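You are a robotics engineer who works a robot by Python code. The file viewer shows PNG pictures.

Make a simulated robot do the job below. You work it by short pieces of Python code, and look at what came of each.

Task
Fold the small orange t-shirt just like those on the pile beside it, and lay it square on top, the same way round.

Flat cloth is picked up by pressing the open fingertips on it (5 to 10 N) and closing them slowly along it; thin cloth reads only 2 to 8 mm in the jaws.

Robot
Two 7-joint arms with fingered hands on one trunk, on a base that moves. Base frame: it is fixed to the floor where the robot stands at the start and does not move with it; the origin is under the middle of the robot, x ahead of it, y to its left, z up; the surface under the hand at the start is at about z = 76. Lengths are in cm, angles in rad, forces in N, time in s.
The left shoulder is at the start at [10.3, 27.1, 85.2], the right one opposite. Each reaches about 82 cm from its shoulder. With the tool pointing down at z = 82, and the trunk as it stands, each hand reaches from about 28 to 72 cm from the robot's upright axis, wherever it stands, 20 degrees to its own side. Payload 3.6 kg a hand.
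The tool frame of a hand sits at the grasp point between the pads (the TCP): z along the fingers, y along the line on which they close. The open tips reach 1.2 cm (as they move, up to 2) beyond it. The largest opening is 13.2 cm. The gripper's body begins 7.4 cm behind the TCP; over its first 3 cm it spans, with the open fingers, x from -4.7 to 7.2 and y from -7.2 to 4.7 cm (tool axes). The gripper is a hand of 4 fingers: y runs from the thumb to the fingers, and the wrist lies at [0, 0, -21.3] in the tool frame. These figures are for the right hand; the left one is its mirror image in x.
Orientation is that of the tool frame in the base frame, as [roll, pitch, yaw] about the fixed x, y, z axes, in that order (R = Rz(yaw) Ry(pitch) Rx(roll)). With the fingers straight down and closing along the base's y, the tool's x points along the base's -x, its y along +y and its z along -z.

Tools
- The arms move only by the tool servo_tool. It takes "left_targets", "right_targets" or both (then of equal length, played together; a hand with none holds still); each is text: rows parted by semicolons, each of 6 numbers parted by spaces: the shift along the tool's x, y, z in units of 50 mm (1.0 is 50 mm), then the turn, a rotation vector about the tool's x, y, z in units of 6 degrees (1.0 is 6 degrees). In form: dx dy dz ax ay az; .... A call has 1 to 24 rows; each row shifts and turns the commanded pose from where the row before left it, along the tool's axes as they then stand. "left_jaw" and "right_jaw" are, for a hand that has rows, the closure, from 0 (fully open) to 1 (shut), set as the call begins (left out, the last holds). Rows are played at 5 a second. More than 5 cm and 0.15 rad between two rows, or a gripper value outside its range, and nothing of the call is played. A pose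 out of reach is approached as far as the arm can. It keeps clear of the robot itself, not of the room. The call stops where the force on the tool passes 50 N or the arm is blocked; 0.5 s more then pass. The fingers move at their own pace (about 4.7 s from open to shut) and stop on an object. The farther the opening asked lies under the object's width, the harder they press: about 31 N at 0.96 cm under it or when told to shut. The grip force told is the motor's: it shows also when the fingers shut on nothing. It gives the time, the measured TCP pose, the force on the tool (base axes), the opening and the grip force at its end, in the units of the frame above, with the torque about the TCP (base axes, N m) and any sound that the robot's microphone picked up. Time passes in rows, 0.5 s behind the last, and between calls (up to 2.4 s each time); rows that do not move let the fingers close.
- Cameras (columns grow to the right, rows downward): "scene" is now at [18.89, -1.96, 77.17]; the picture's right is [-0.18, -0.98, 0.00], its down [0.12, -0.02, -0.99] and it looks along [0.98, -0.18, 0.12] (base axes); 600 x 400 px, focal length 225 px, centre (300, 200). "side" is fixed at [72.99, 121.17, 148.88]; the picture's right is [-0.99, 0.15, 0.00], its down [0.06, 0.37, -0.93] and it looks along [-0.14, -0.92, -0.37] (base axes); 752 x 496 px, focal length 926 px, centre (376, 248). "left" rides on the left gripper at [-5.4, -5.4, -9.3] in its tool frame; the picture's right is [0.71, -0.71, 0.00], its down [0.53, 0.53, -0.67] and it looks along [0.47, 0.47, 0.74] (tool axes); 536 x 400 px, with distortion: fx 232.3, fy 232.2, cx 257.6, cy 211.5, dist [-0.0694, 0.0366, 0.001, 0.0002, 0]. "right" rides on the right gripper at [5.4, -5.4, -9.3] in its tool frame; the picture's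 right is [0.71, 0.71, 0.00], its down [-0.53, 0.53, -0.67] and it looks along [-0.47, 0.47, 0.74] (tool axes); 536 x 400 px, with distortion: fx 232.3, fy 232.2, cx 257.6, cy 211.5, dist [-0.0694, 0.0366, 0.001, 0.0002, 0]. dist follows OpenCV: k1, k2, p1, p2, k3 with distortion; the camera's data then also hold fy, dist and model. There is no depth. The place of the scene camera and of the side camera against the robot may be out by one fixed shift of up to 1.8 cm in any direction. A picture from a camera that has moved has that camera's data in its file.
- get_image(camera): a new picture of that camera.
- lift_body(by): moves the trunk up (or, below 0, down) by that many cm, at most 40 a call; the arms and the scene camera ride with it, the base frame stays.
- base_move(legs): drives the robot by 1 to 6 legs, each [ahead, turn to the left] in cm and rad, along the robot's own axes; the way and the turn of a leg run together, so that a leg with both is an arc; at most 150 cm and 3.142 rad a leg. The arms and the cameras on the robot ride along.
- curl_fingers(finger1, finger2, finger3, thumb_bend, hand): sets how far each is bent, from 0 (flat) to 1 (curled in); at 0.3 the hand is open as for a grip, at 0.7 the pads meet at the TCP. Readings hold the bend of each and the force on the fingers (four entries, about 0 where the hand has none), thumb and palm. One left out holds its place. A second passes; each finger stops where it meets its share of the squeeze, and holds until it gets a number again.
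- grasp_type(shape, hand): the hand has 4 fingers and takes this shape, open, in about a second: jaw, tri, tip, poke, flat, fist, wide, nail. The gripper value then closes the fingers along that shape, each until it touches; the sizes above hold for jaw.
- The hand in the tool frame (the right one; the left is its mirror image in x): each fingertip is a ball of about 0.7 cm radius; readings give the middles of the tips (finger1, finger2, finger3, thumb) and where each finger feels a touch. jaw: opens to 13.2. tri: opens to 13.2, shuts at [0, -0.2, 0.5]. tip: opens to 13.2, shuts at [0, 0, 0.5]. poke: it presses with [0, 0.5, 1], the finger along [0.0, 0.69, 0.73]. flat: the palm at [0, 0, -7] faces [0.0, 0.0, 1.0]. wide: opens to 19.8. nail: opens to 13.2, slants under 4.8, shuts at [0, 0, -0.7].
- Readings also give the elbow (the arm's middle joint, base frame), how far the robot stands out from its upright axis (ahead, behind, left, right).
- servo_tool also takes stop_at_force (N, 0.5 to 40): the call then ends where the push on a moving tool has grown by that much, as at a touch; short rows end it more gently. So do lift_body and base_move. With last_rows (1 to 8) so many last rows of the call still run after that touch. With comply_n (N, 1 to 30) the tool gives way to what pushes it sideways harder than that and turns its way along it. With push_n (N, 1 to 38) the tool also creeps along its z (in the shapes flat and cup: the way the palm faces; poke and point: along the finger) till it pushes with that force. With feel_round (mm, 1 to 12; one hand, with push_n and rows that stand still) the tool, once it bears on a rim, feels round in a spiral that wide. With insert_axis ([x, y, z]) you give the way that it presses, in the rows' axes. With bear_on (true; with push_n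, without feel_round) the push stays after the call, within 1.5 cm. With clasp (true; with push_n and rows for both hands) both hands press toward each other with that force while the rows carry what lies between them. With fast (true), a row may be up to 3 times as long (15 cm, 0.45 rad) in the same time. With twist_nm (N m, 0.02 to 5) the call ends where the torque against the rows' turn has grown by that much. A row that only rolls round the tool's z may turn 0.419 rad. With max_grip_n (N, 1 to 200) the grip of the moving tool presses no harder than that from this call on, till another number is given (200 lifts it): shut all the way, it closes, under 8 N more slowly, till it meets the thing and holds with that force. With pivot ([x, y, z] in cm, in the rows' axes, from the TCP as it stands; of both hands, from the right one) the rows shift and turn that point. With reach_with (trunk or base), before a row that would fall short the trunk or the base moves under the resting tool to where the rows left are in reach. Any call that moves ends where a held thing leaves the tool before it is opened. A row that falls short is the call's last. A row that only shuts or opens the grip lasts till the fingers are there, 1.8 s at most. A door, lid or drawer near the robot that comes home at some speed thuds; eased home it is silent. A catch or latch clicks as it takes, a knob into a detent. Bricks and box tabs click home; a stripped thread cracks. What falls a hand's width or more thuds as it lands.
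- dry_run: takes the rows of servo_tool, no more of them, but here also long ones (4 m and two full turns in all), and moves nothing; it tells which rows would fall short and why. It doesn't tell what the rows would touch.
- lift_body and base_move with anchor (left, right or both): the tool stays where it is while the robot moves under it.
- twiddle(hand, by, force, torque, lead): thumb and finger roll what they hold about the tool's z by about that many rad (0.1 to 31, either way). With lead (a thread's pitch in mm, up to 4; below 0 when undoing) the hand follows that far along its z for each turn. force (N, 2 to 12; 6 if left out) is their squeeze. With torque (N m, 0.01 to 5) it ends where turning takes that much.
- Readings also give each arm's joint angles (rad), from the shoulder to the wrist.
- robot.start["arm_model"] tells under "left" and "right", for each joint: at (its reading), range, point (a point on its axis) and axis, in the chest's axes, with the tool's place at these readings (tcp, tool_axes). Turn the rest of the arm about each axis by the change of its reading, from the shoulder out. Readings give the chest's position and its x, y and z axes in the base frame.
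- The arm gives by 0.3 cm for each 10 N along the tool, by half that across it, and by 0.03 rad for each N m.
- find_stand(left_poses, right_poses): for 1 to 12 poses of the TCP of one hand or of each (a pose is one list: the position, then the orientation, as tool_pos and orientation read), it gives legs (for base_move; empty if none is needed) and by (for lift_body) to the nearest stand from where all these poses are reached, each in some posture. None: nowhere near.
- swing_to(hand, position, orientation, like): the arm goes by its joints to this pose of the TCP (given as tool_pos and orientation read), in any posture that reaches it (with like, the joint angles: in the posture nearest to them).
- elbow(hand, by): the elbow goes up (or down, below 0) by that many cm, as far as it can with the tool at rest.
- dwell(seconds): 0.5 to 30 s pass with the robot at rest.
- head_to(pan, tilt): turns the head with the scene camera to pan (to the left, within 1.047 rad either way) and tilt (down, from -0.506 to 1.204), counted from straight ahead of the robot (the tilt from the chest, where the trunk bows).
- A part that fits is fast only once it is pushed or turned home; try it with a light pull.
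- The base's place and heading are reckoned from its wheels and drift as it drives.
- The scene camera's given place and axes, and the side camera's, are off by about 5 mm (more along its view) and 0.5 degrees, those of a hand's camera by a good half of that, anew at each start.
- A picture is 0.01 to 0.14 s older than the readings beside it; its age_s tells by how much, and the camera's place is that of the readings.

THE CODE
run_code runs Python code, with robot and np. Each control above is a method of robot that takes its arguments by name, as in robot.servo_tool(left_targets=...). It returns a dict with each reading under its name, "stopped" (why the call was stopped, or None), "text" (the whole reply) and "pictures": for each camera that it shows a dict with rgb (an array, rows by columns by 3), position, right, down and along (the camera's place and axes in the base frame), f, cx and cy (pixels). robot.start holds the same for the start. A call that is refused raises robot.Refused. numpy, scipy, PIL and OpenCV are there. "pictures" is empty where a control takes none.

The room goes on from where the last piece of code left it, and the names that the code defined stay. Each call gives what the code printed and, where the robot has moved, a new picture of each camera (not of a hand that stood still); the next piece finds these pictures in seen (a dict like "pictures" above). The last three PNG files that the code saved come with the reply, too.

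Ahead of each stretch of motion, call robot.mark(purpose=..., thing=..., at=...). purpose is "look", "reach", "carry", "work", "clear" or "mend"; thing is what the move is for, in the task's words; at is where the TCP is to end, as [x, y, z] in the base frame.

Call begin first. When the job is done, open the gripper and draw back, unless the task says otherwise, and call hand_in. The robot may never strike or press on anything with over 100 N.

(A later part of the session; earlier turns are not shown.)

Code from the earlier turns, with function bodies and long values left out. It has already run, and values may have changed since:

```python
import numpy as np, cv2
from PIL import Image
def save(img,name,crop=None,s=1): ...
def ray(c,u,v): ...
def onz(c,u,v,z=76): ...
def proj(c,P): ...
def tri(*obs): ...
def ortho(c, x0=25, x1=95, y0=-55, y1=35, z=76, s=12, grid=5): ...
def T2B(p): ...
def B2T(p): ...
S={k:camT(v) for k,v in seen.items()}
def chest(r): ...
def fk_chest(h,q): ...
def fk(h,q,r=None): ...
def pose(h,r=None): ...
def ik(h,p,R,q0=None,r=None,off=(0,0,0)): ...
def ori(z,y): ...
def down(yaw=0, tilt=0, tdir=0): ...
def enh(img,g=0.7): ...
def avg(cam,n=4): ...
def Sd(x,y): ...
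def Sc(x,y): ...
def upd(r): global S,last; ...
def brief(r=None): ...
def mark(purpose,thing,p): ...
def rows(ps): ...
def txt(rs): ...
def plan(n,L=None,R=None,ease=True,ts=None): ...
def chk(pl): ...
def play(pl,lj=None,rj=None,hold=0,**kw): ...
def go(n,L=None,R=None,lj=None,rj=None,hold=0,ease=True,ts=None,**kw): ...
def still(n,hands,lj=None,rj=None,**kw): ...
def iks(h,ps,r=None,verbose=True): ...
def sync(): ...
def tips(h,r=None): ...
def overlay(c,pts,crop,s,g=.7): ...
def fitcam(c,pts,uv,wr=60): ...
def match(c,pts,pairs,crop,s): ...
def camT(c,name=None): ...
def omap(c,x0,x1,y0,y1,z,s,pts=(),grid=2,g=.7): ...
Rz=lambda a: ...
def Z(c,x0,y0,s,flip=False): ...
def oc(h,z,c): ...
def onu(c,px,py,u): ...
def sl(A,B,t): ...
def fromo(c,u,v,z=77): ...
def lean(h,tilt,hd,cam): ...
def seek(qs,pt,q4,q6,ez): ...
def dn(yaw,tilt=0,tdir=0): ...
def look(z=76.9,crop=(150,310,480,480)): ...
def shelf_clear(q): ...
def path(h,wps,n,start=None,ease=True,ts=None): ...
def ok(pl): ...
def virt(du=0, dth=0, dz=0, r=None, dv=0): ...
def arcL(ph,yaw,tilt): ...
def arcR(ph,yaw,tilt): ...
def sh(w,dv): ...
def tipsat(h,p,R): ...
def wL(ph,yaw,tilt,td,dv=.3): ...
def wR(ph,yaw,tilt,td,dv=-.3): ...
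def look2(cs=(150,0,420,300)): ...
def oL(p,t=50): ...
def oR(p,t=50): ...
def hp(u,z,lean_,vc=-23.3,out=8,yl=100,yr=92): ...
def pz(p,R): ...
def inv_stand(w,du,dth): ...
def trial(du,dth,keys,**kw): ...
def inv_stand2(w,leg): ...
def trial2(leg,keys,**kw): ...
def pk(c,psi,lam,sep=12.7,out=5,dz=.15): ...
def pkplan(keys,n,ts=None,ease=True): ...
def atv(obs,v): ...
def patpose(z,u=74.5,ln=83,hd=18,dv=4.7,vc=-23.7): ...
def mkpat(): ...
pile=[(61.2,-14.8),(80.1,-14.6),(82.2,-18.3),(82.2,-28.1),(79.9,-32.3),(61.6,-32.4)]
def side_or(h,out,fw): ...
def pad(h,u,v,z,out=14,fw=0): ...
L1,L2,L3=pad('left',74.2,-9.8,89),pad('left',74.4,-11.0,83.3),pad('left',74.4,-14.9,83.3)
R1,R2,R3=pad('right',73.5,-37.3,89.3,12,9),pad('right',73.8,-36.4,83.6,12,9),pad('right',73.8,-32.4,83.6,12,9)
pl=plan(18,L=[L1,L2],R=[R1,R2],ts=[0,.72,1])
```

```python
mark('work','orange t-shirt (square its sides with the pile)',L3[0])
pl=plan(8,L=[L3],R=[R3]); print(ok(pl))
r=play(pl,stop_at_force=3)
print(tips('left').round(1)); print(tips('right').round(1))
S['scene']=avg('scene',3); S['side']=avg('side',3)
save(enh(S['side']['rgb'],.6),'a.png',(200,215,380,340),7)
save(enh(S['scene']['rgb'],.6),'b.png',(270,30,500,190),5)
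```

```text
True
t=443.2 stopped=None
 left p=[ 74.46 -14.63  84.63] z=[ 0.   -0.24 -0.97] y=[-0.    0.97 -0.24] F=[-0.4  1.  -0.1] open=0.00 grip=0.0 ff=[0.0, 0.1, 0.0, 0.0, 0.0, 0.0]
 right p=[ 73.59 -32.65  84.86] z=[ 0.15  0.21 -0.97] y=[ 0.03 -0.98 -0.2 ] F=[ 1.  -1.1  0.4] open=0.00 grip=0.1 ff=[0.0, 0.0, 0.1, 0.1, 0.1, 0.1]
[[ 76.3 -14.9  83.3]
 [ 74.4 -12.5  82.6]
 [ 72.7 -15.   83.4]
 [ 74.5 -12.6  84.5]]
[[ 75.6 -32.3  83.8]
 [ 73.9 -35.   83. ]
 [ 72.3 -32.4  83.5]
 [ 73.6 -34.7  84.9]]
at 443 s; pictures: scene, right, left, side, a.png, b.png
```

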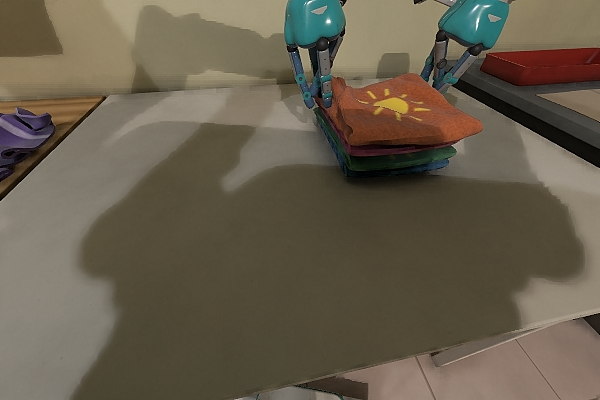

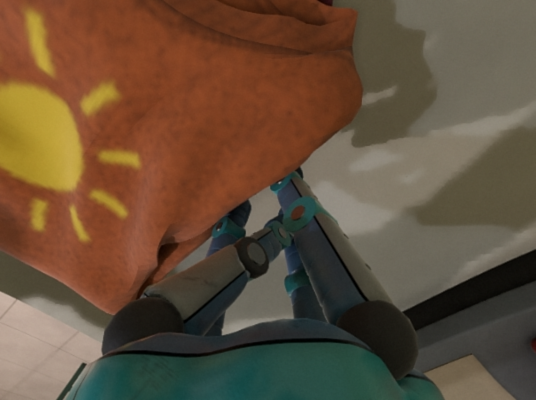

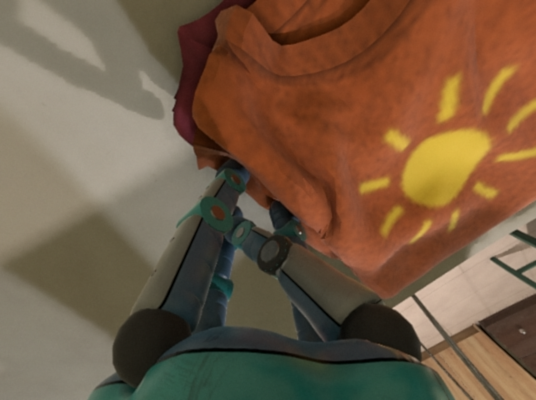

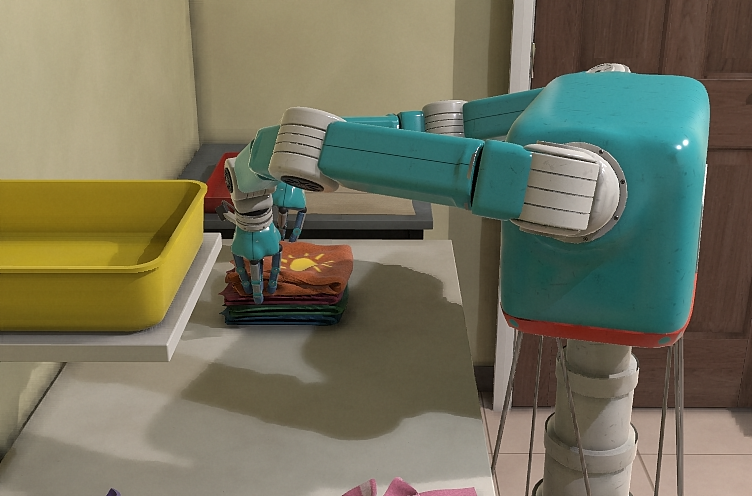

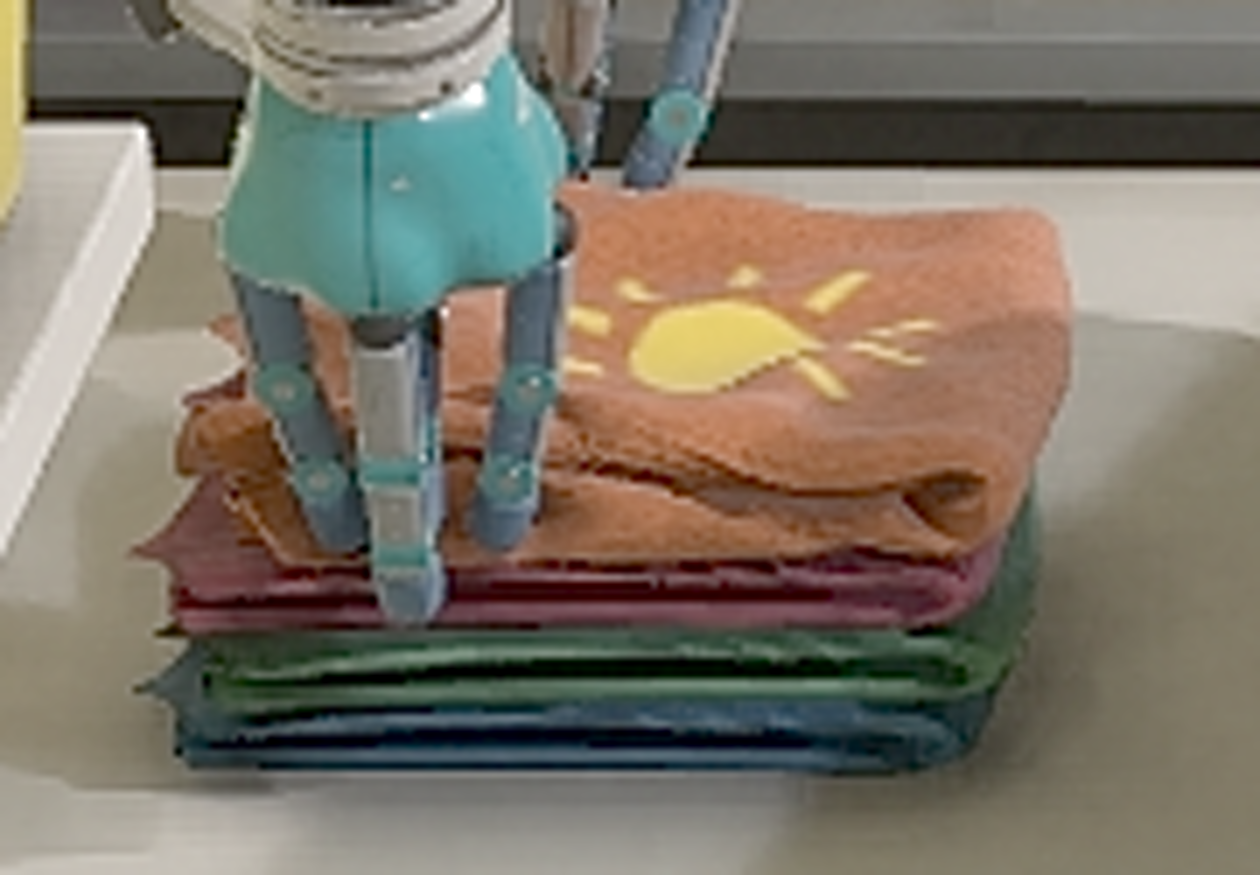

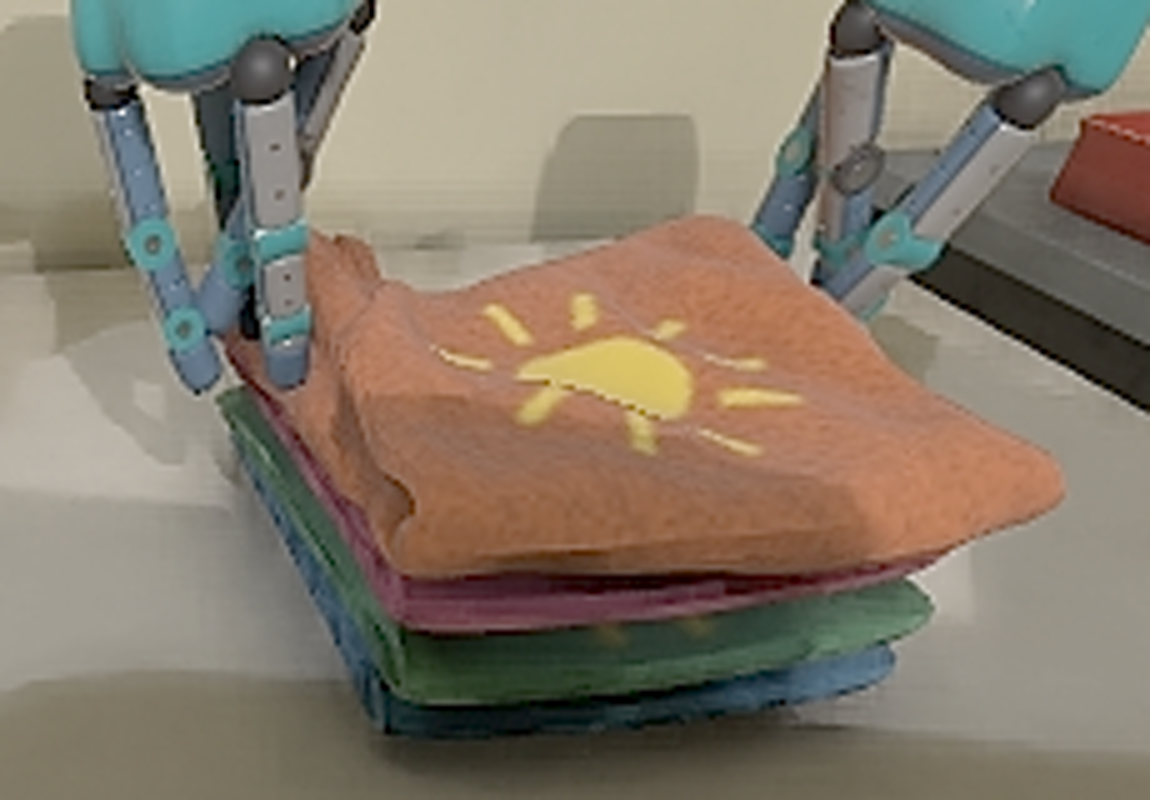

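```python
La=pad('left',74.4,-11.5,83.6,14,0); Ra=pad('right',73.8,-36.2,83.8,12,9)
Lb=pad('left',73.5,-9.5,91,14,6); Rb=pad('right',72.5,-37.5,91,12,14)
pl=plan(9,L=[La,Lb],R=[Ra,Rb]); print(ok(pl))
```

```text
True
at 443 s; pictures: scene, side
```

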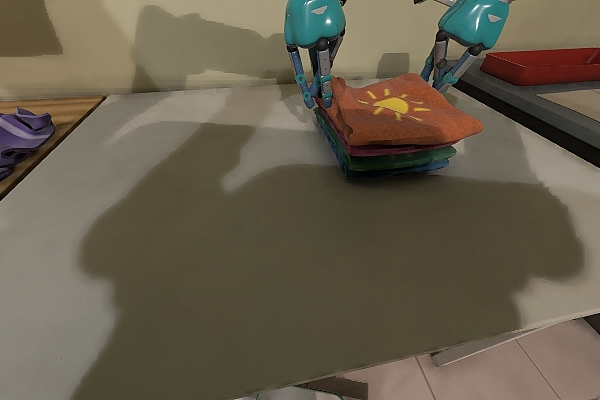

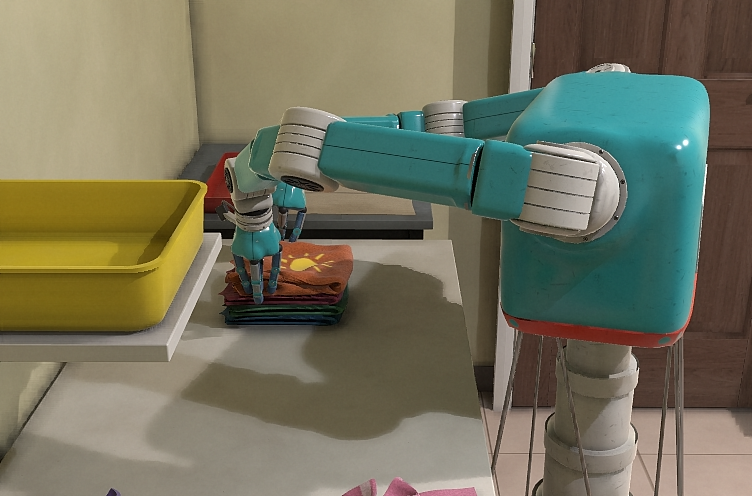

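```python
mark('clear','orange t-shirt',Lb[0])
r=play(pl)
S['scene']=avg('scene',3); S['side']=avg('side',3)
save(enh(S['side']['rgb'],.6),'a.png',(200,215,380,340),7)
save(enh(S['scene']['rgb'],.6),'b.png',(290,50,500,190),6)
```

```text
t=445.7 stopped=None
 left p=[73.38 -9.11 92.18] z=[ 0.1  -0.24 -0.96] y=[ 0.02  0.97 -0.24] F=[-0.4  0.6 -0.2] open=0.00 grip=0.0 ff=[0.1, 0.0, 0.0, 0.1, 0.0, 0.0]
 right p=[ 72.21 -37.85  92.26] z=[ 0.23  0.21 -0.95] y=[ 0.04 -0.98 -0.2 ] F=[ 0.7 -0.1 -0.4] open=0.00 grip=0.1 ff=[0.0, 0.0, 0.1, 0.0, 0.0, 0.1]
at 446 s; pictures: scene, right, left, side, a.png, b.png
```

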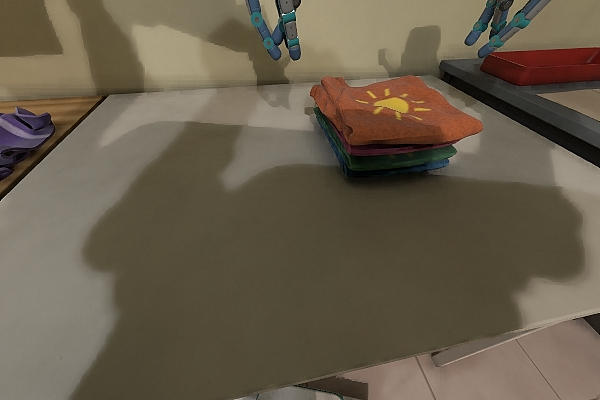

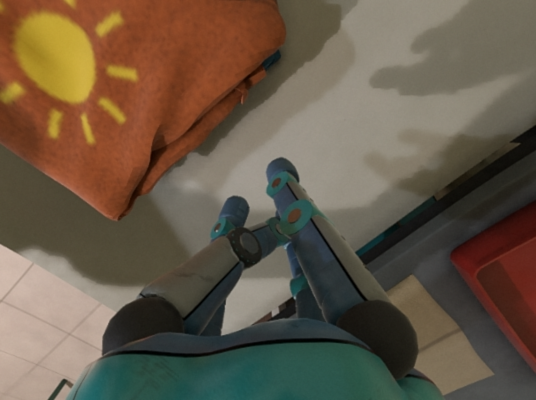

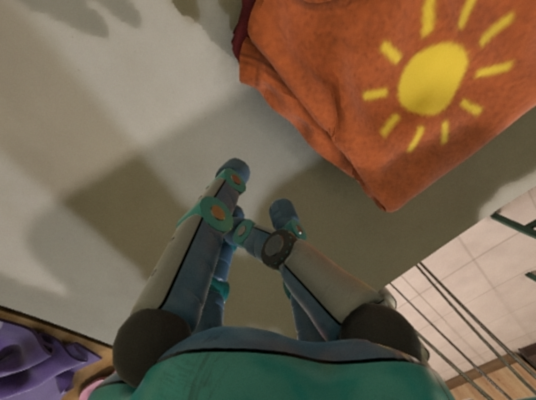

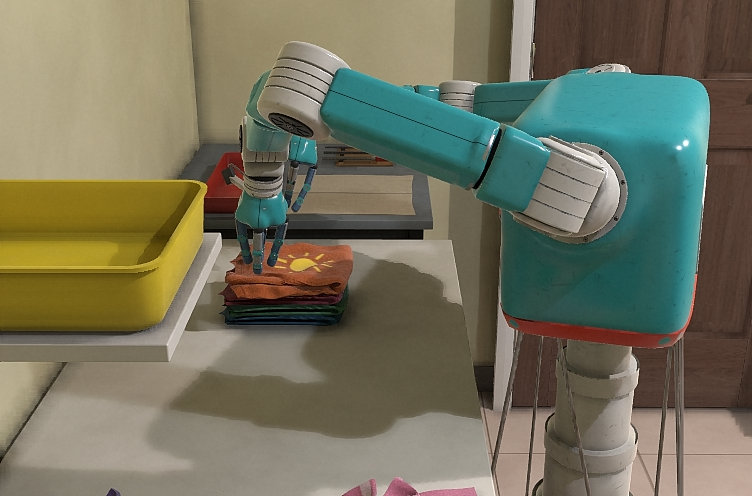

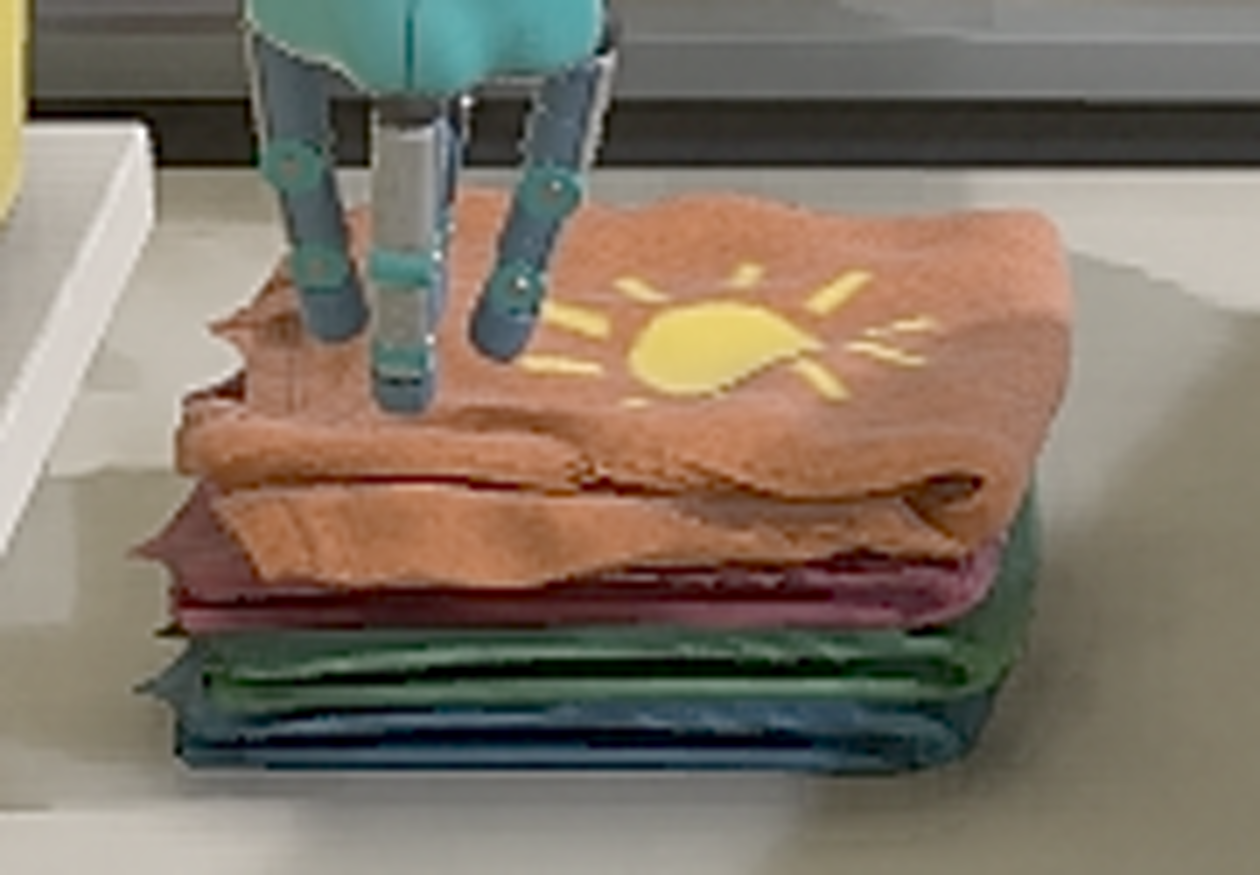

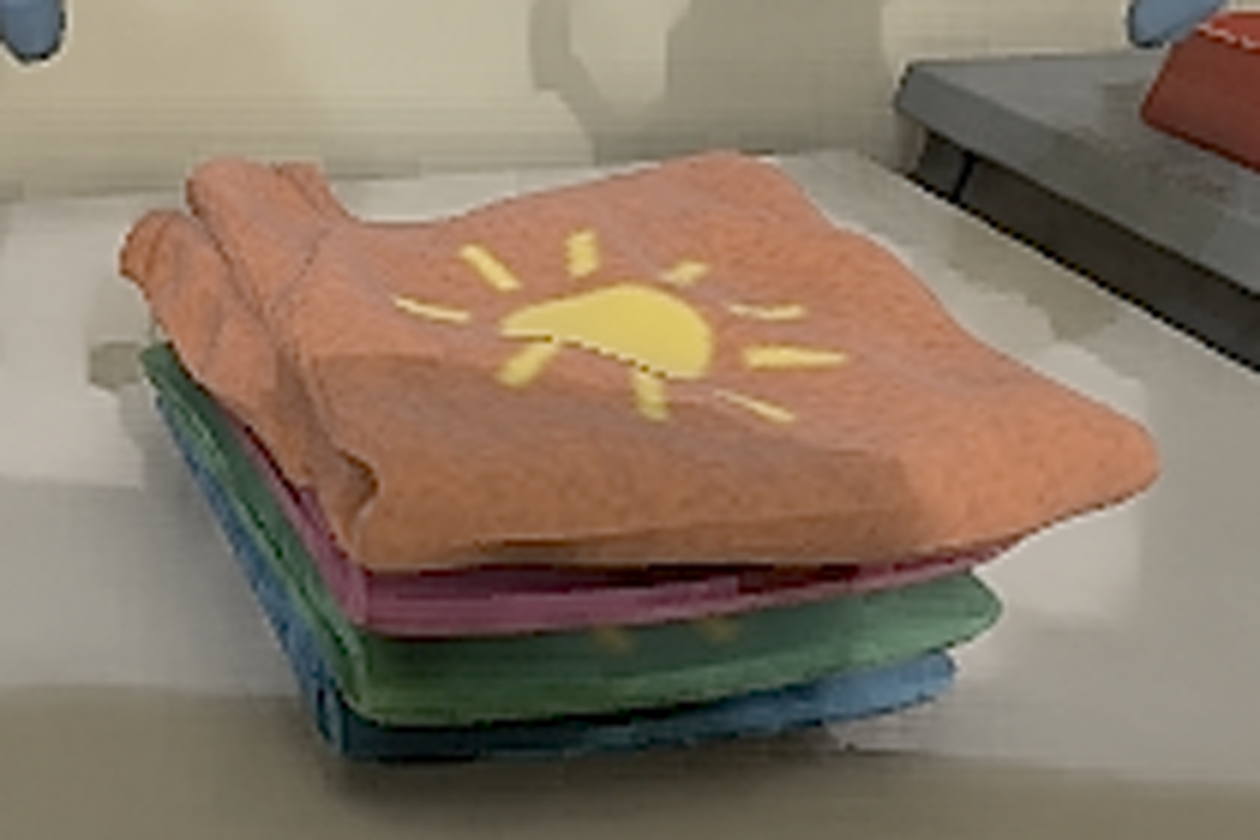

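```python
S['left']=avg('left',3); S['right']=avg('right',3)
save(enh(S['left']['rgb'],.6),'a.png',(200,0,536,240),4)
save(enh(S['right']['rgb'],.6),'b.png',(0,0,336,240),4)
```

```text
at 446 s; pictures: a.png, b.png
```

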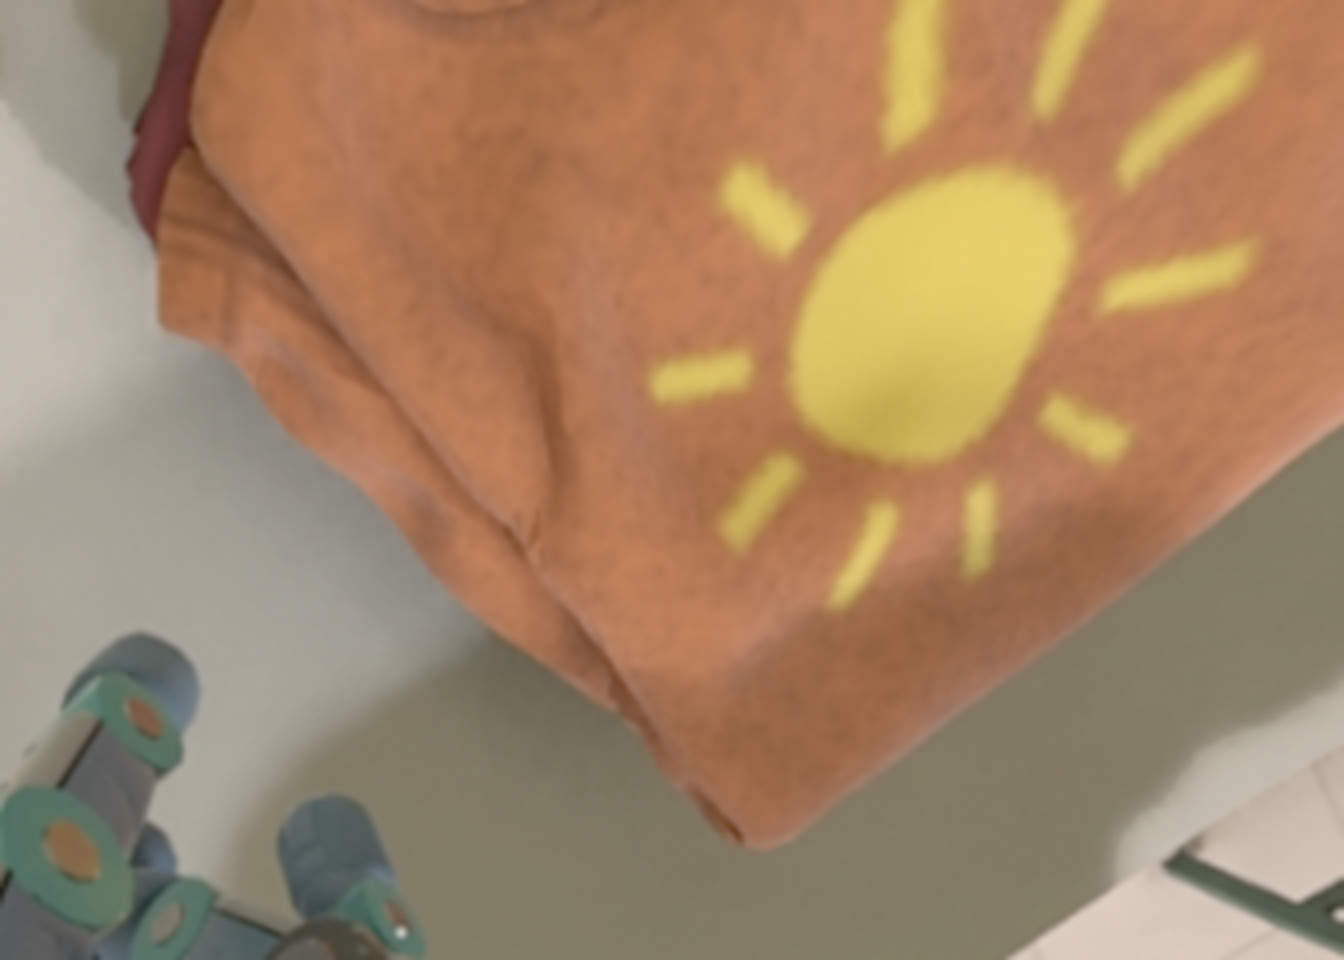

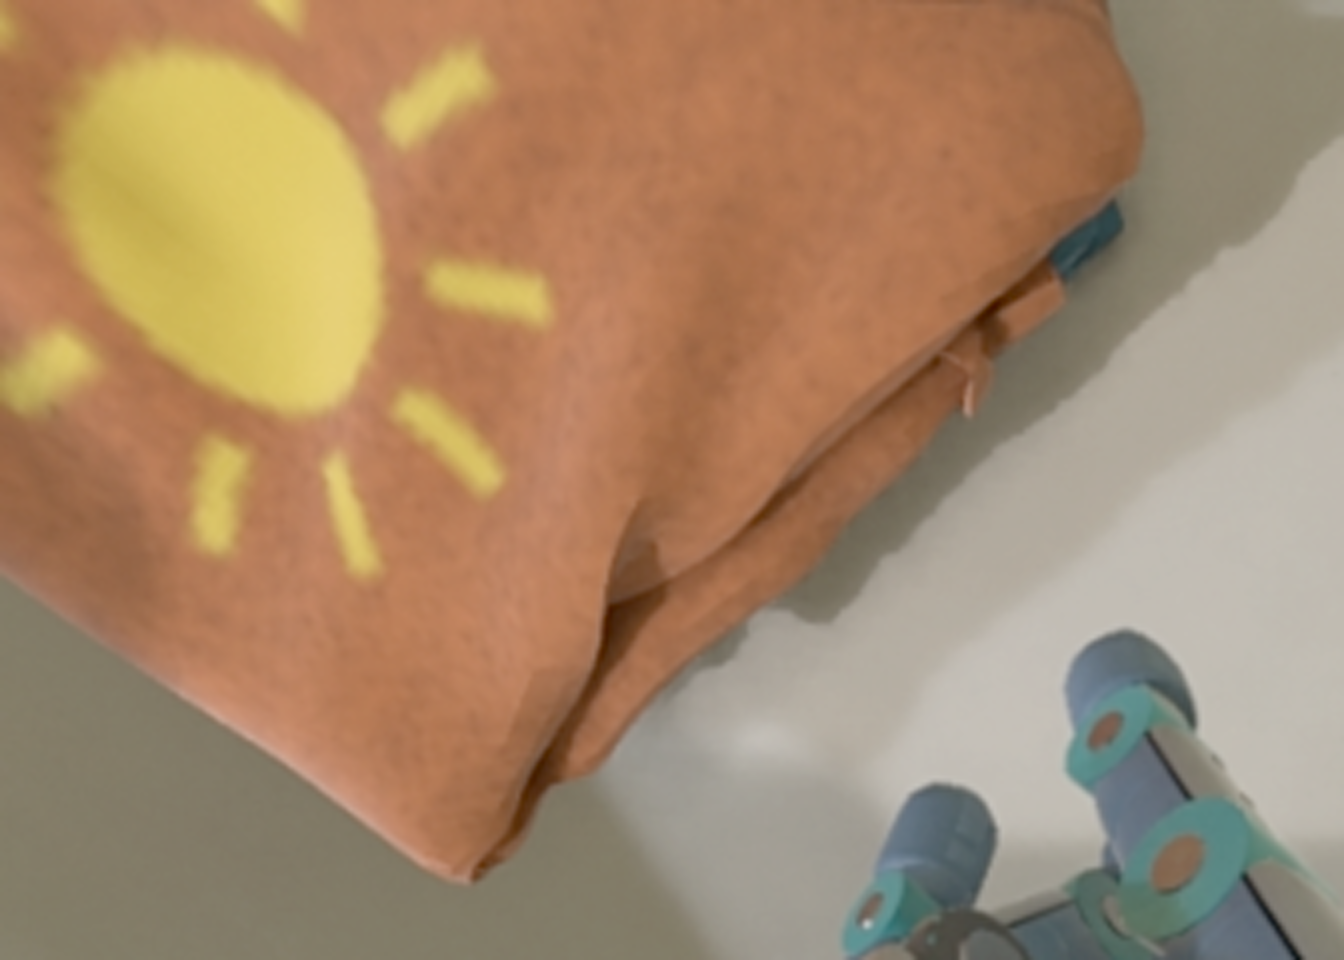

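```python
def ov(c,z):
    u0,u1,v0,v1,s=55,87,-39,-8,24
    im=omap(c,u0,u1,v0,v1,z,s,grid=2,g=.6)
    P=np.array([[(v1-(v+.25))*s,(u1-u)*s] for u,v in pile]).astype(np.int32)
    cv2.polylines(im,[P],True,(0,255,255),2)
    return im
Image.fromarray(np.hstack([ov(S['left'],83.2),ov(S['right'],83.2)])).save('a.png')
```

```text
at 446 s; pictures: a.png
```

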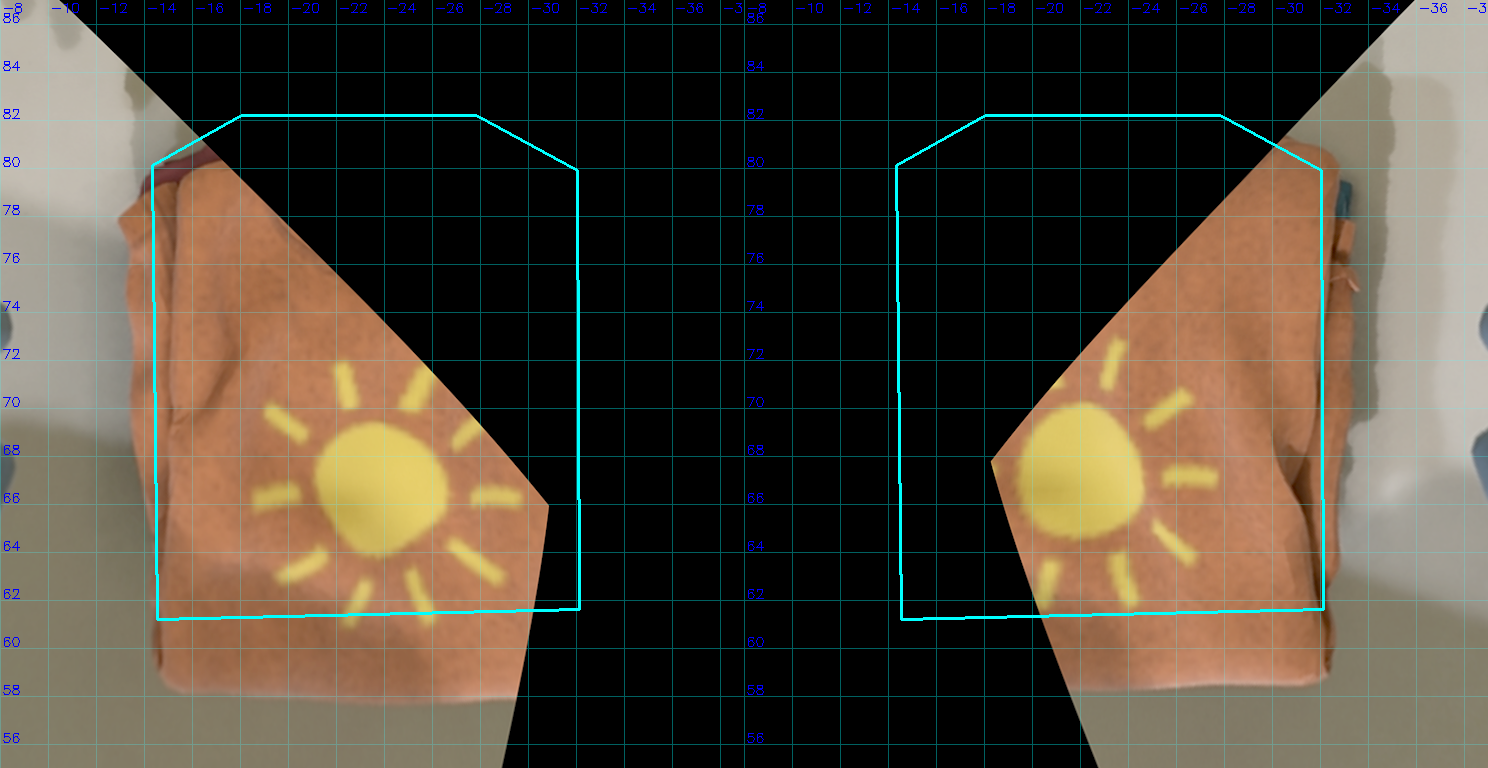

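```python
Lc=pad('left',60,-3,101,12,30); Rc=pad('right',59,-42,101,10,34)
pl=plan(9,L=[Lc],R=[Rc]); good=ok(pl); print(good)
if good:
    mark('clear','orange t-shirt',Lc[0])
    r=play(pl)
    for h in ('left','right'):
        r=upd(robot.grasp_type(shape='jaw',hand=h))
    brief(r)
    S['scene']=avg('scene',3); S['side']=avg('side',3)
    save(enh(S['side']['rgb'],.6),'a.png',(200,215,380,340),7)
    save(enh(S['scene']['rgb'],.6),'b.png',(290,50,500,190),6)
```

```text
True
t=448.0 stopped=None
 left p=[ 59.32  -2.64 102.12] z=[ 0.49 -0.21 -0.85] y=[ 0.11  0.98 -0.18] F=[ 0.   0.5 -0.1] open=0.00 grip=0.0 ff=[0.0, 0.0, 0.1, 0.0, 0.0, 0.0]
 right p=[ 58.3  -42.16 102.03] z=[ 0.55  0.18 -0.81] y=[ 0.1  -0.98 -0.14] F=[ 1.2 -0.  -0.5] open=0.00 grip=0.0 ff=[0.1, 0.0, 0.0, 0.1, 0.0, 0.0]
t=449.8 stopped=None
 left p=[ 59.37  -2.67 102.11] z=[ 0.49 -0.21 -0.85] y=[ 0.11  0.98 -0.18] F=[-0.2  0.5  0. ] open=13.20 grip=0.1 ff=[0.1, 0.0, 0.1, 0.1, 0.1, 0.0]
 right p=[ 58.31 -42.15 102.02] z=[ 0.55  0.18 -0.82] y=[ 0.1  -0.98 -0.14] F=[ 1.1 -0.1 -0.3] open=13.20 grip=0.1 ff=[0.1, 0.0, 0.0, 0.0, 0.0, 0.0]
at 450 s; pictures: scene, right, left, side, a.png, b.png
```

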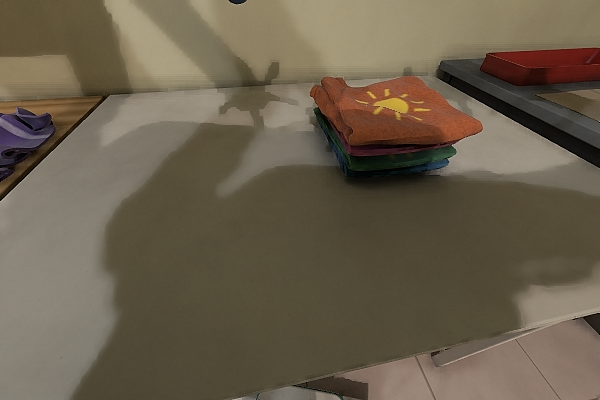

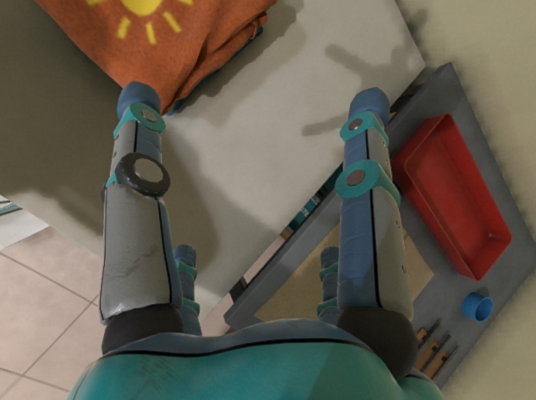

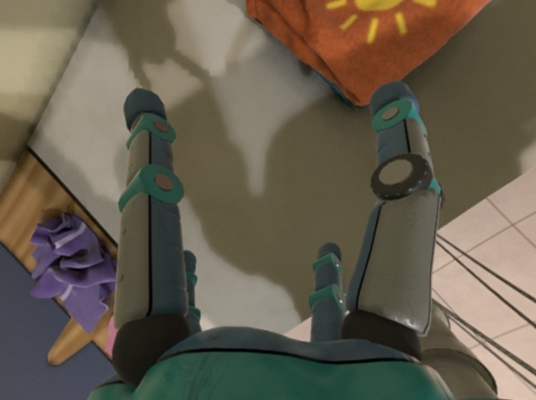

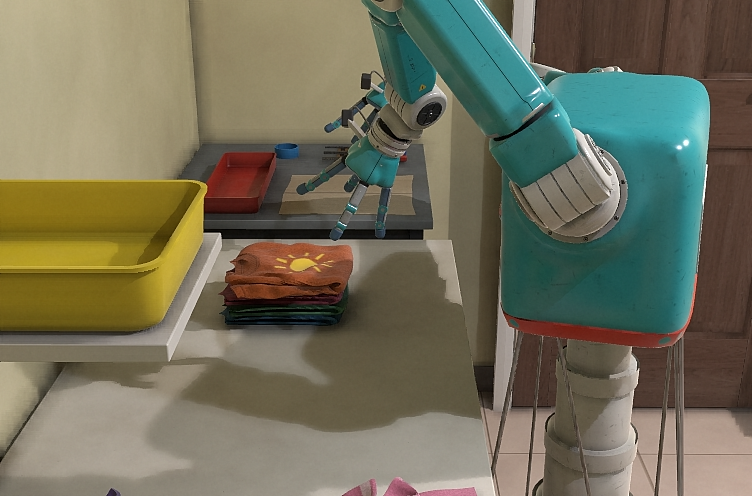

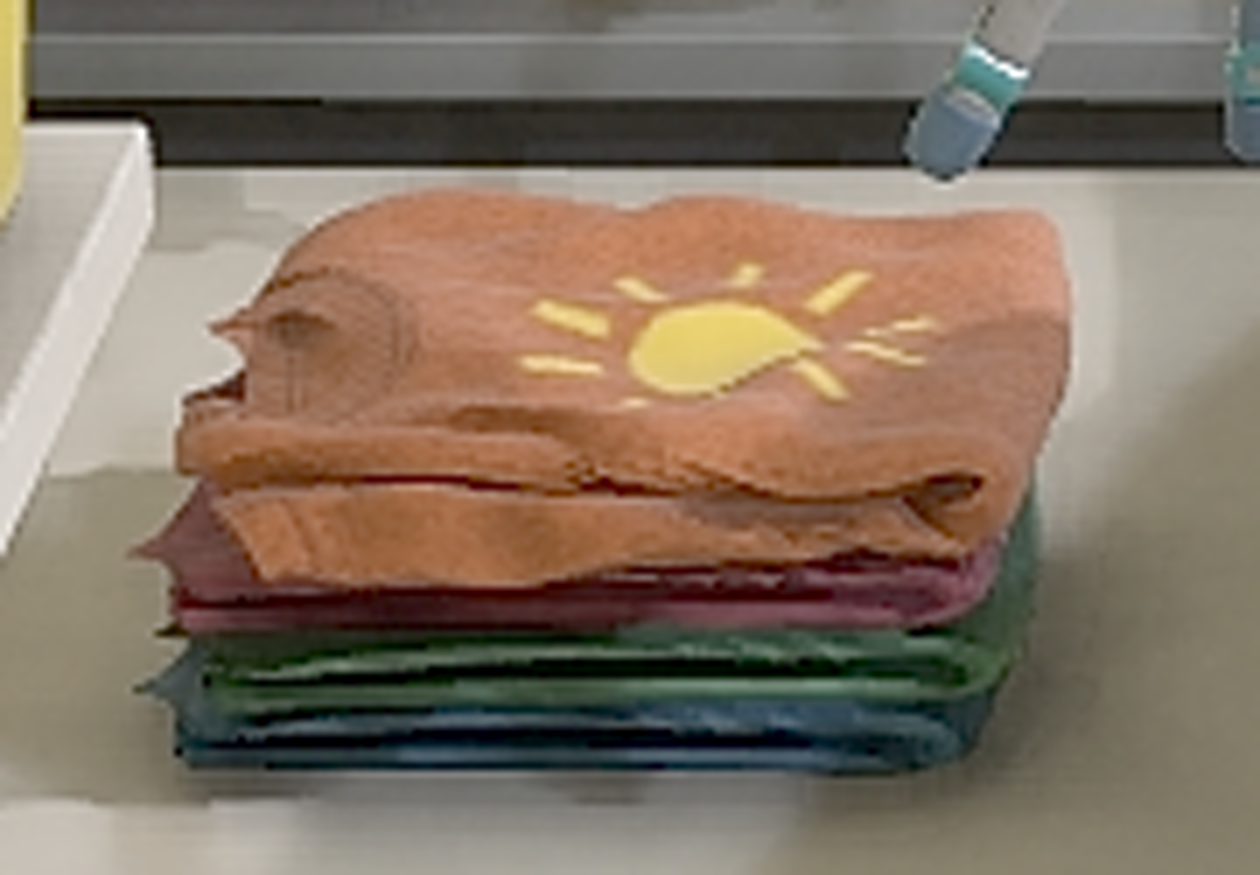

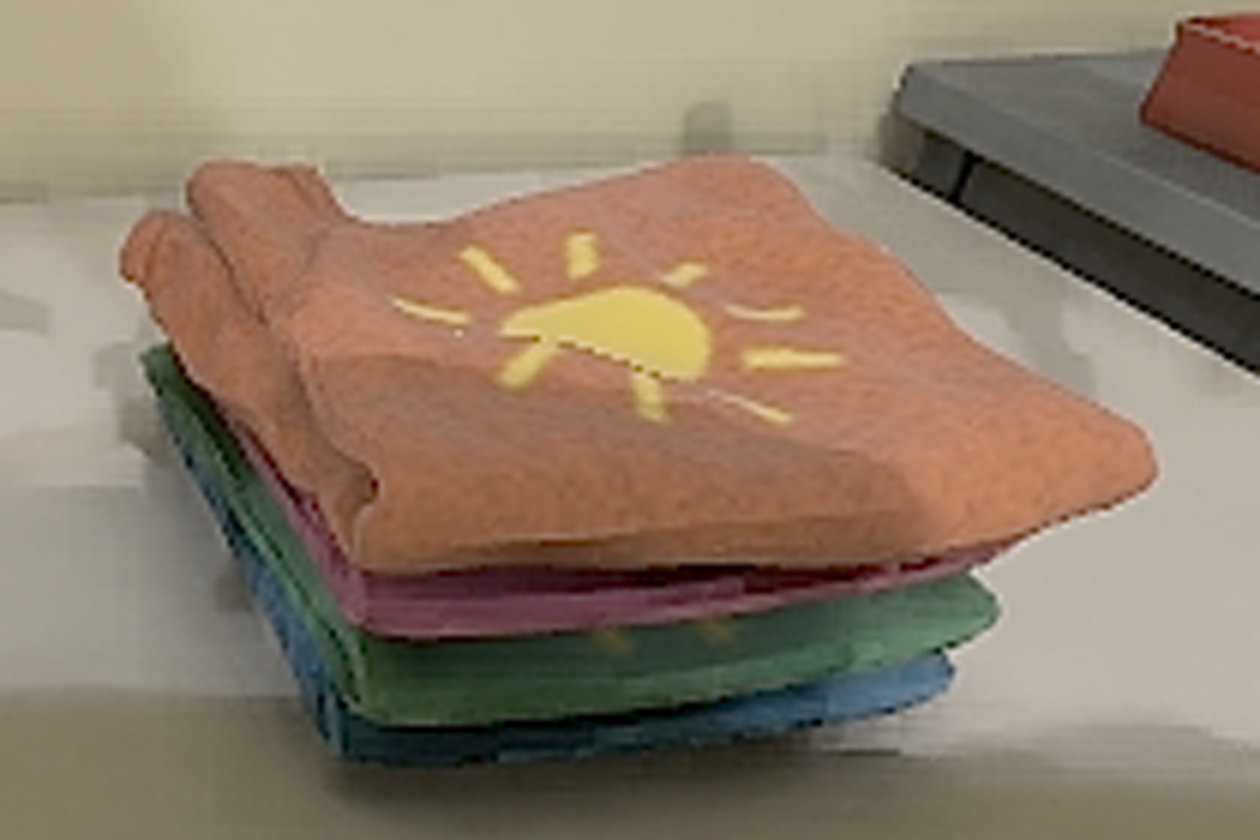

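Request:
hand_in()

```text
Handed in.
```

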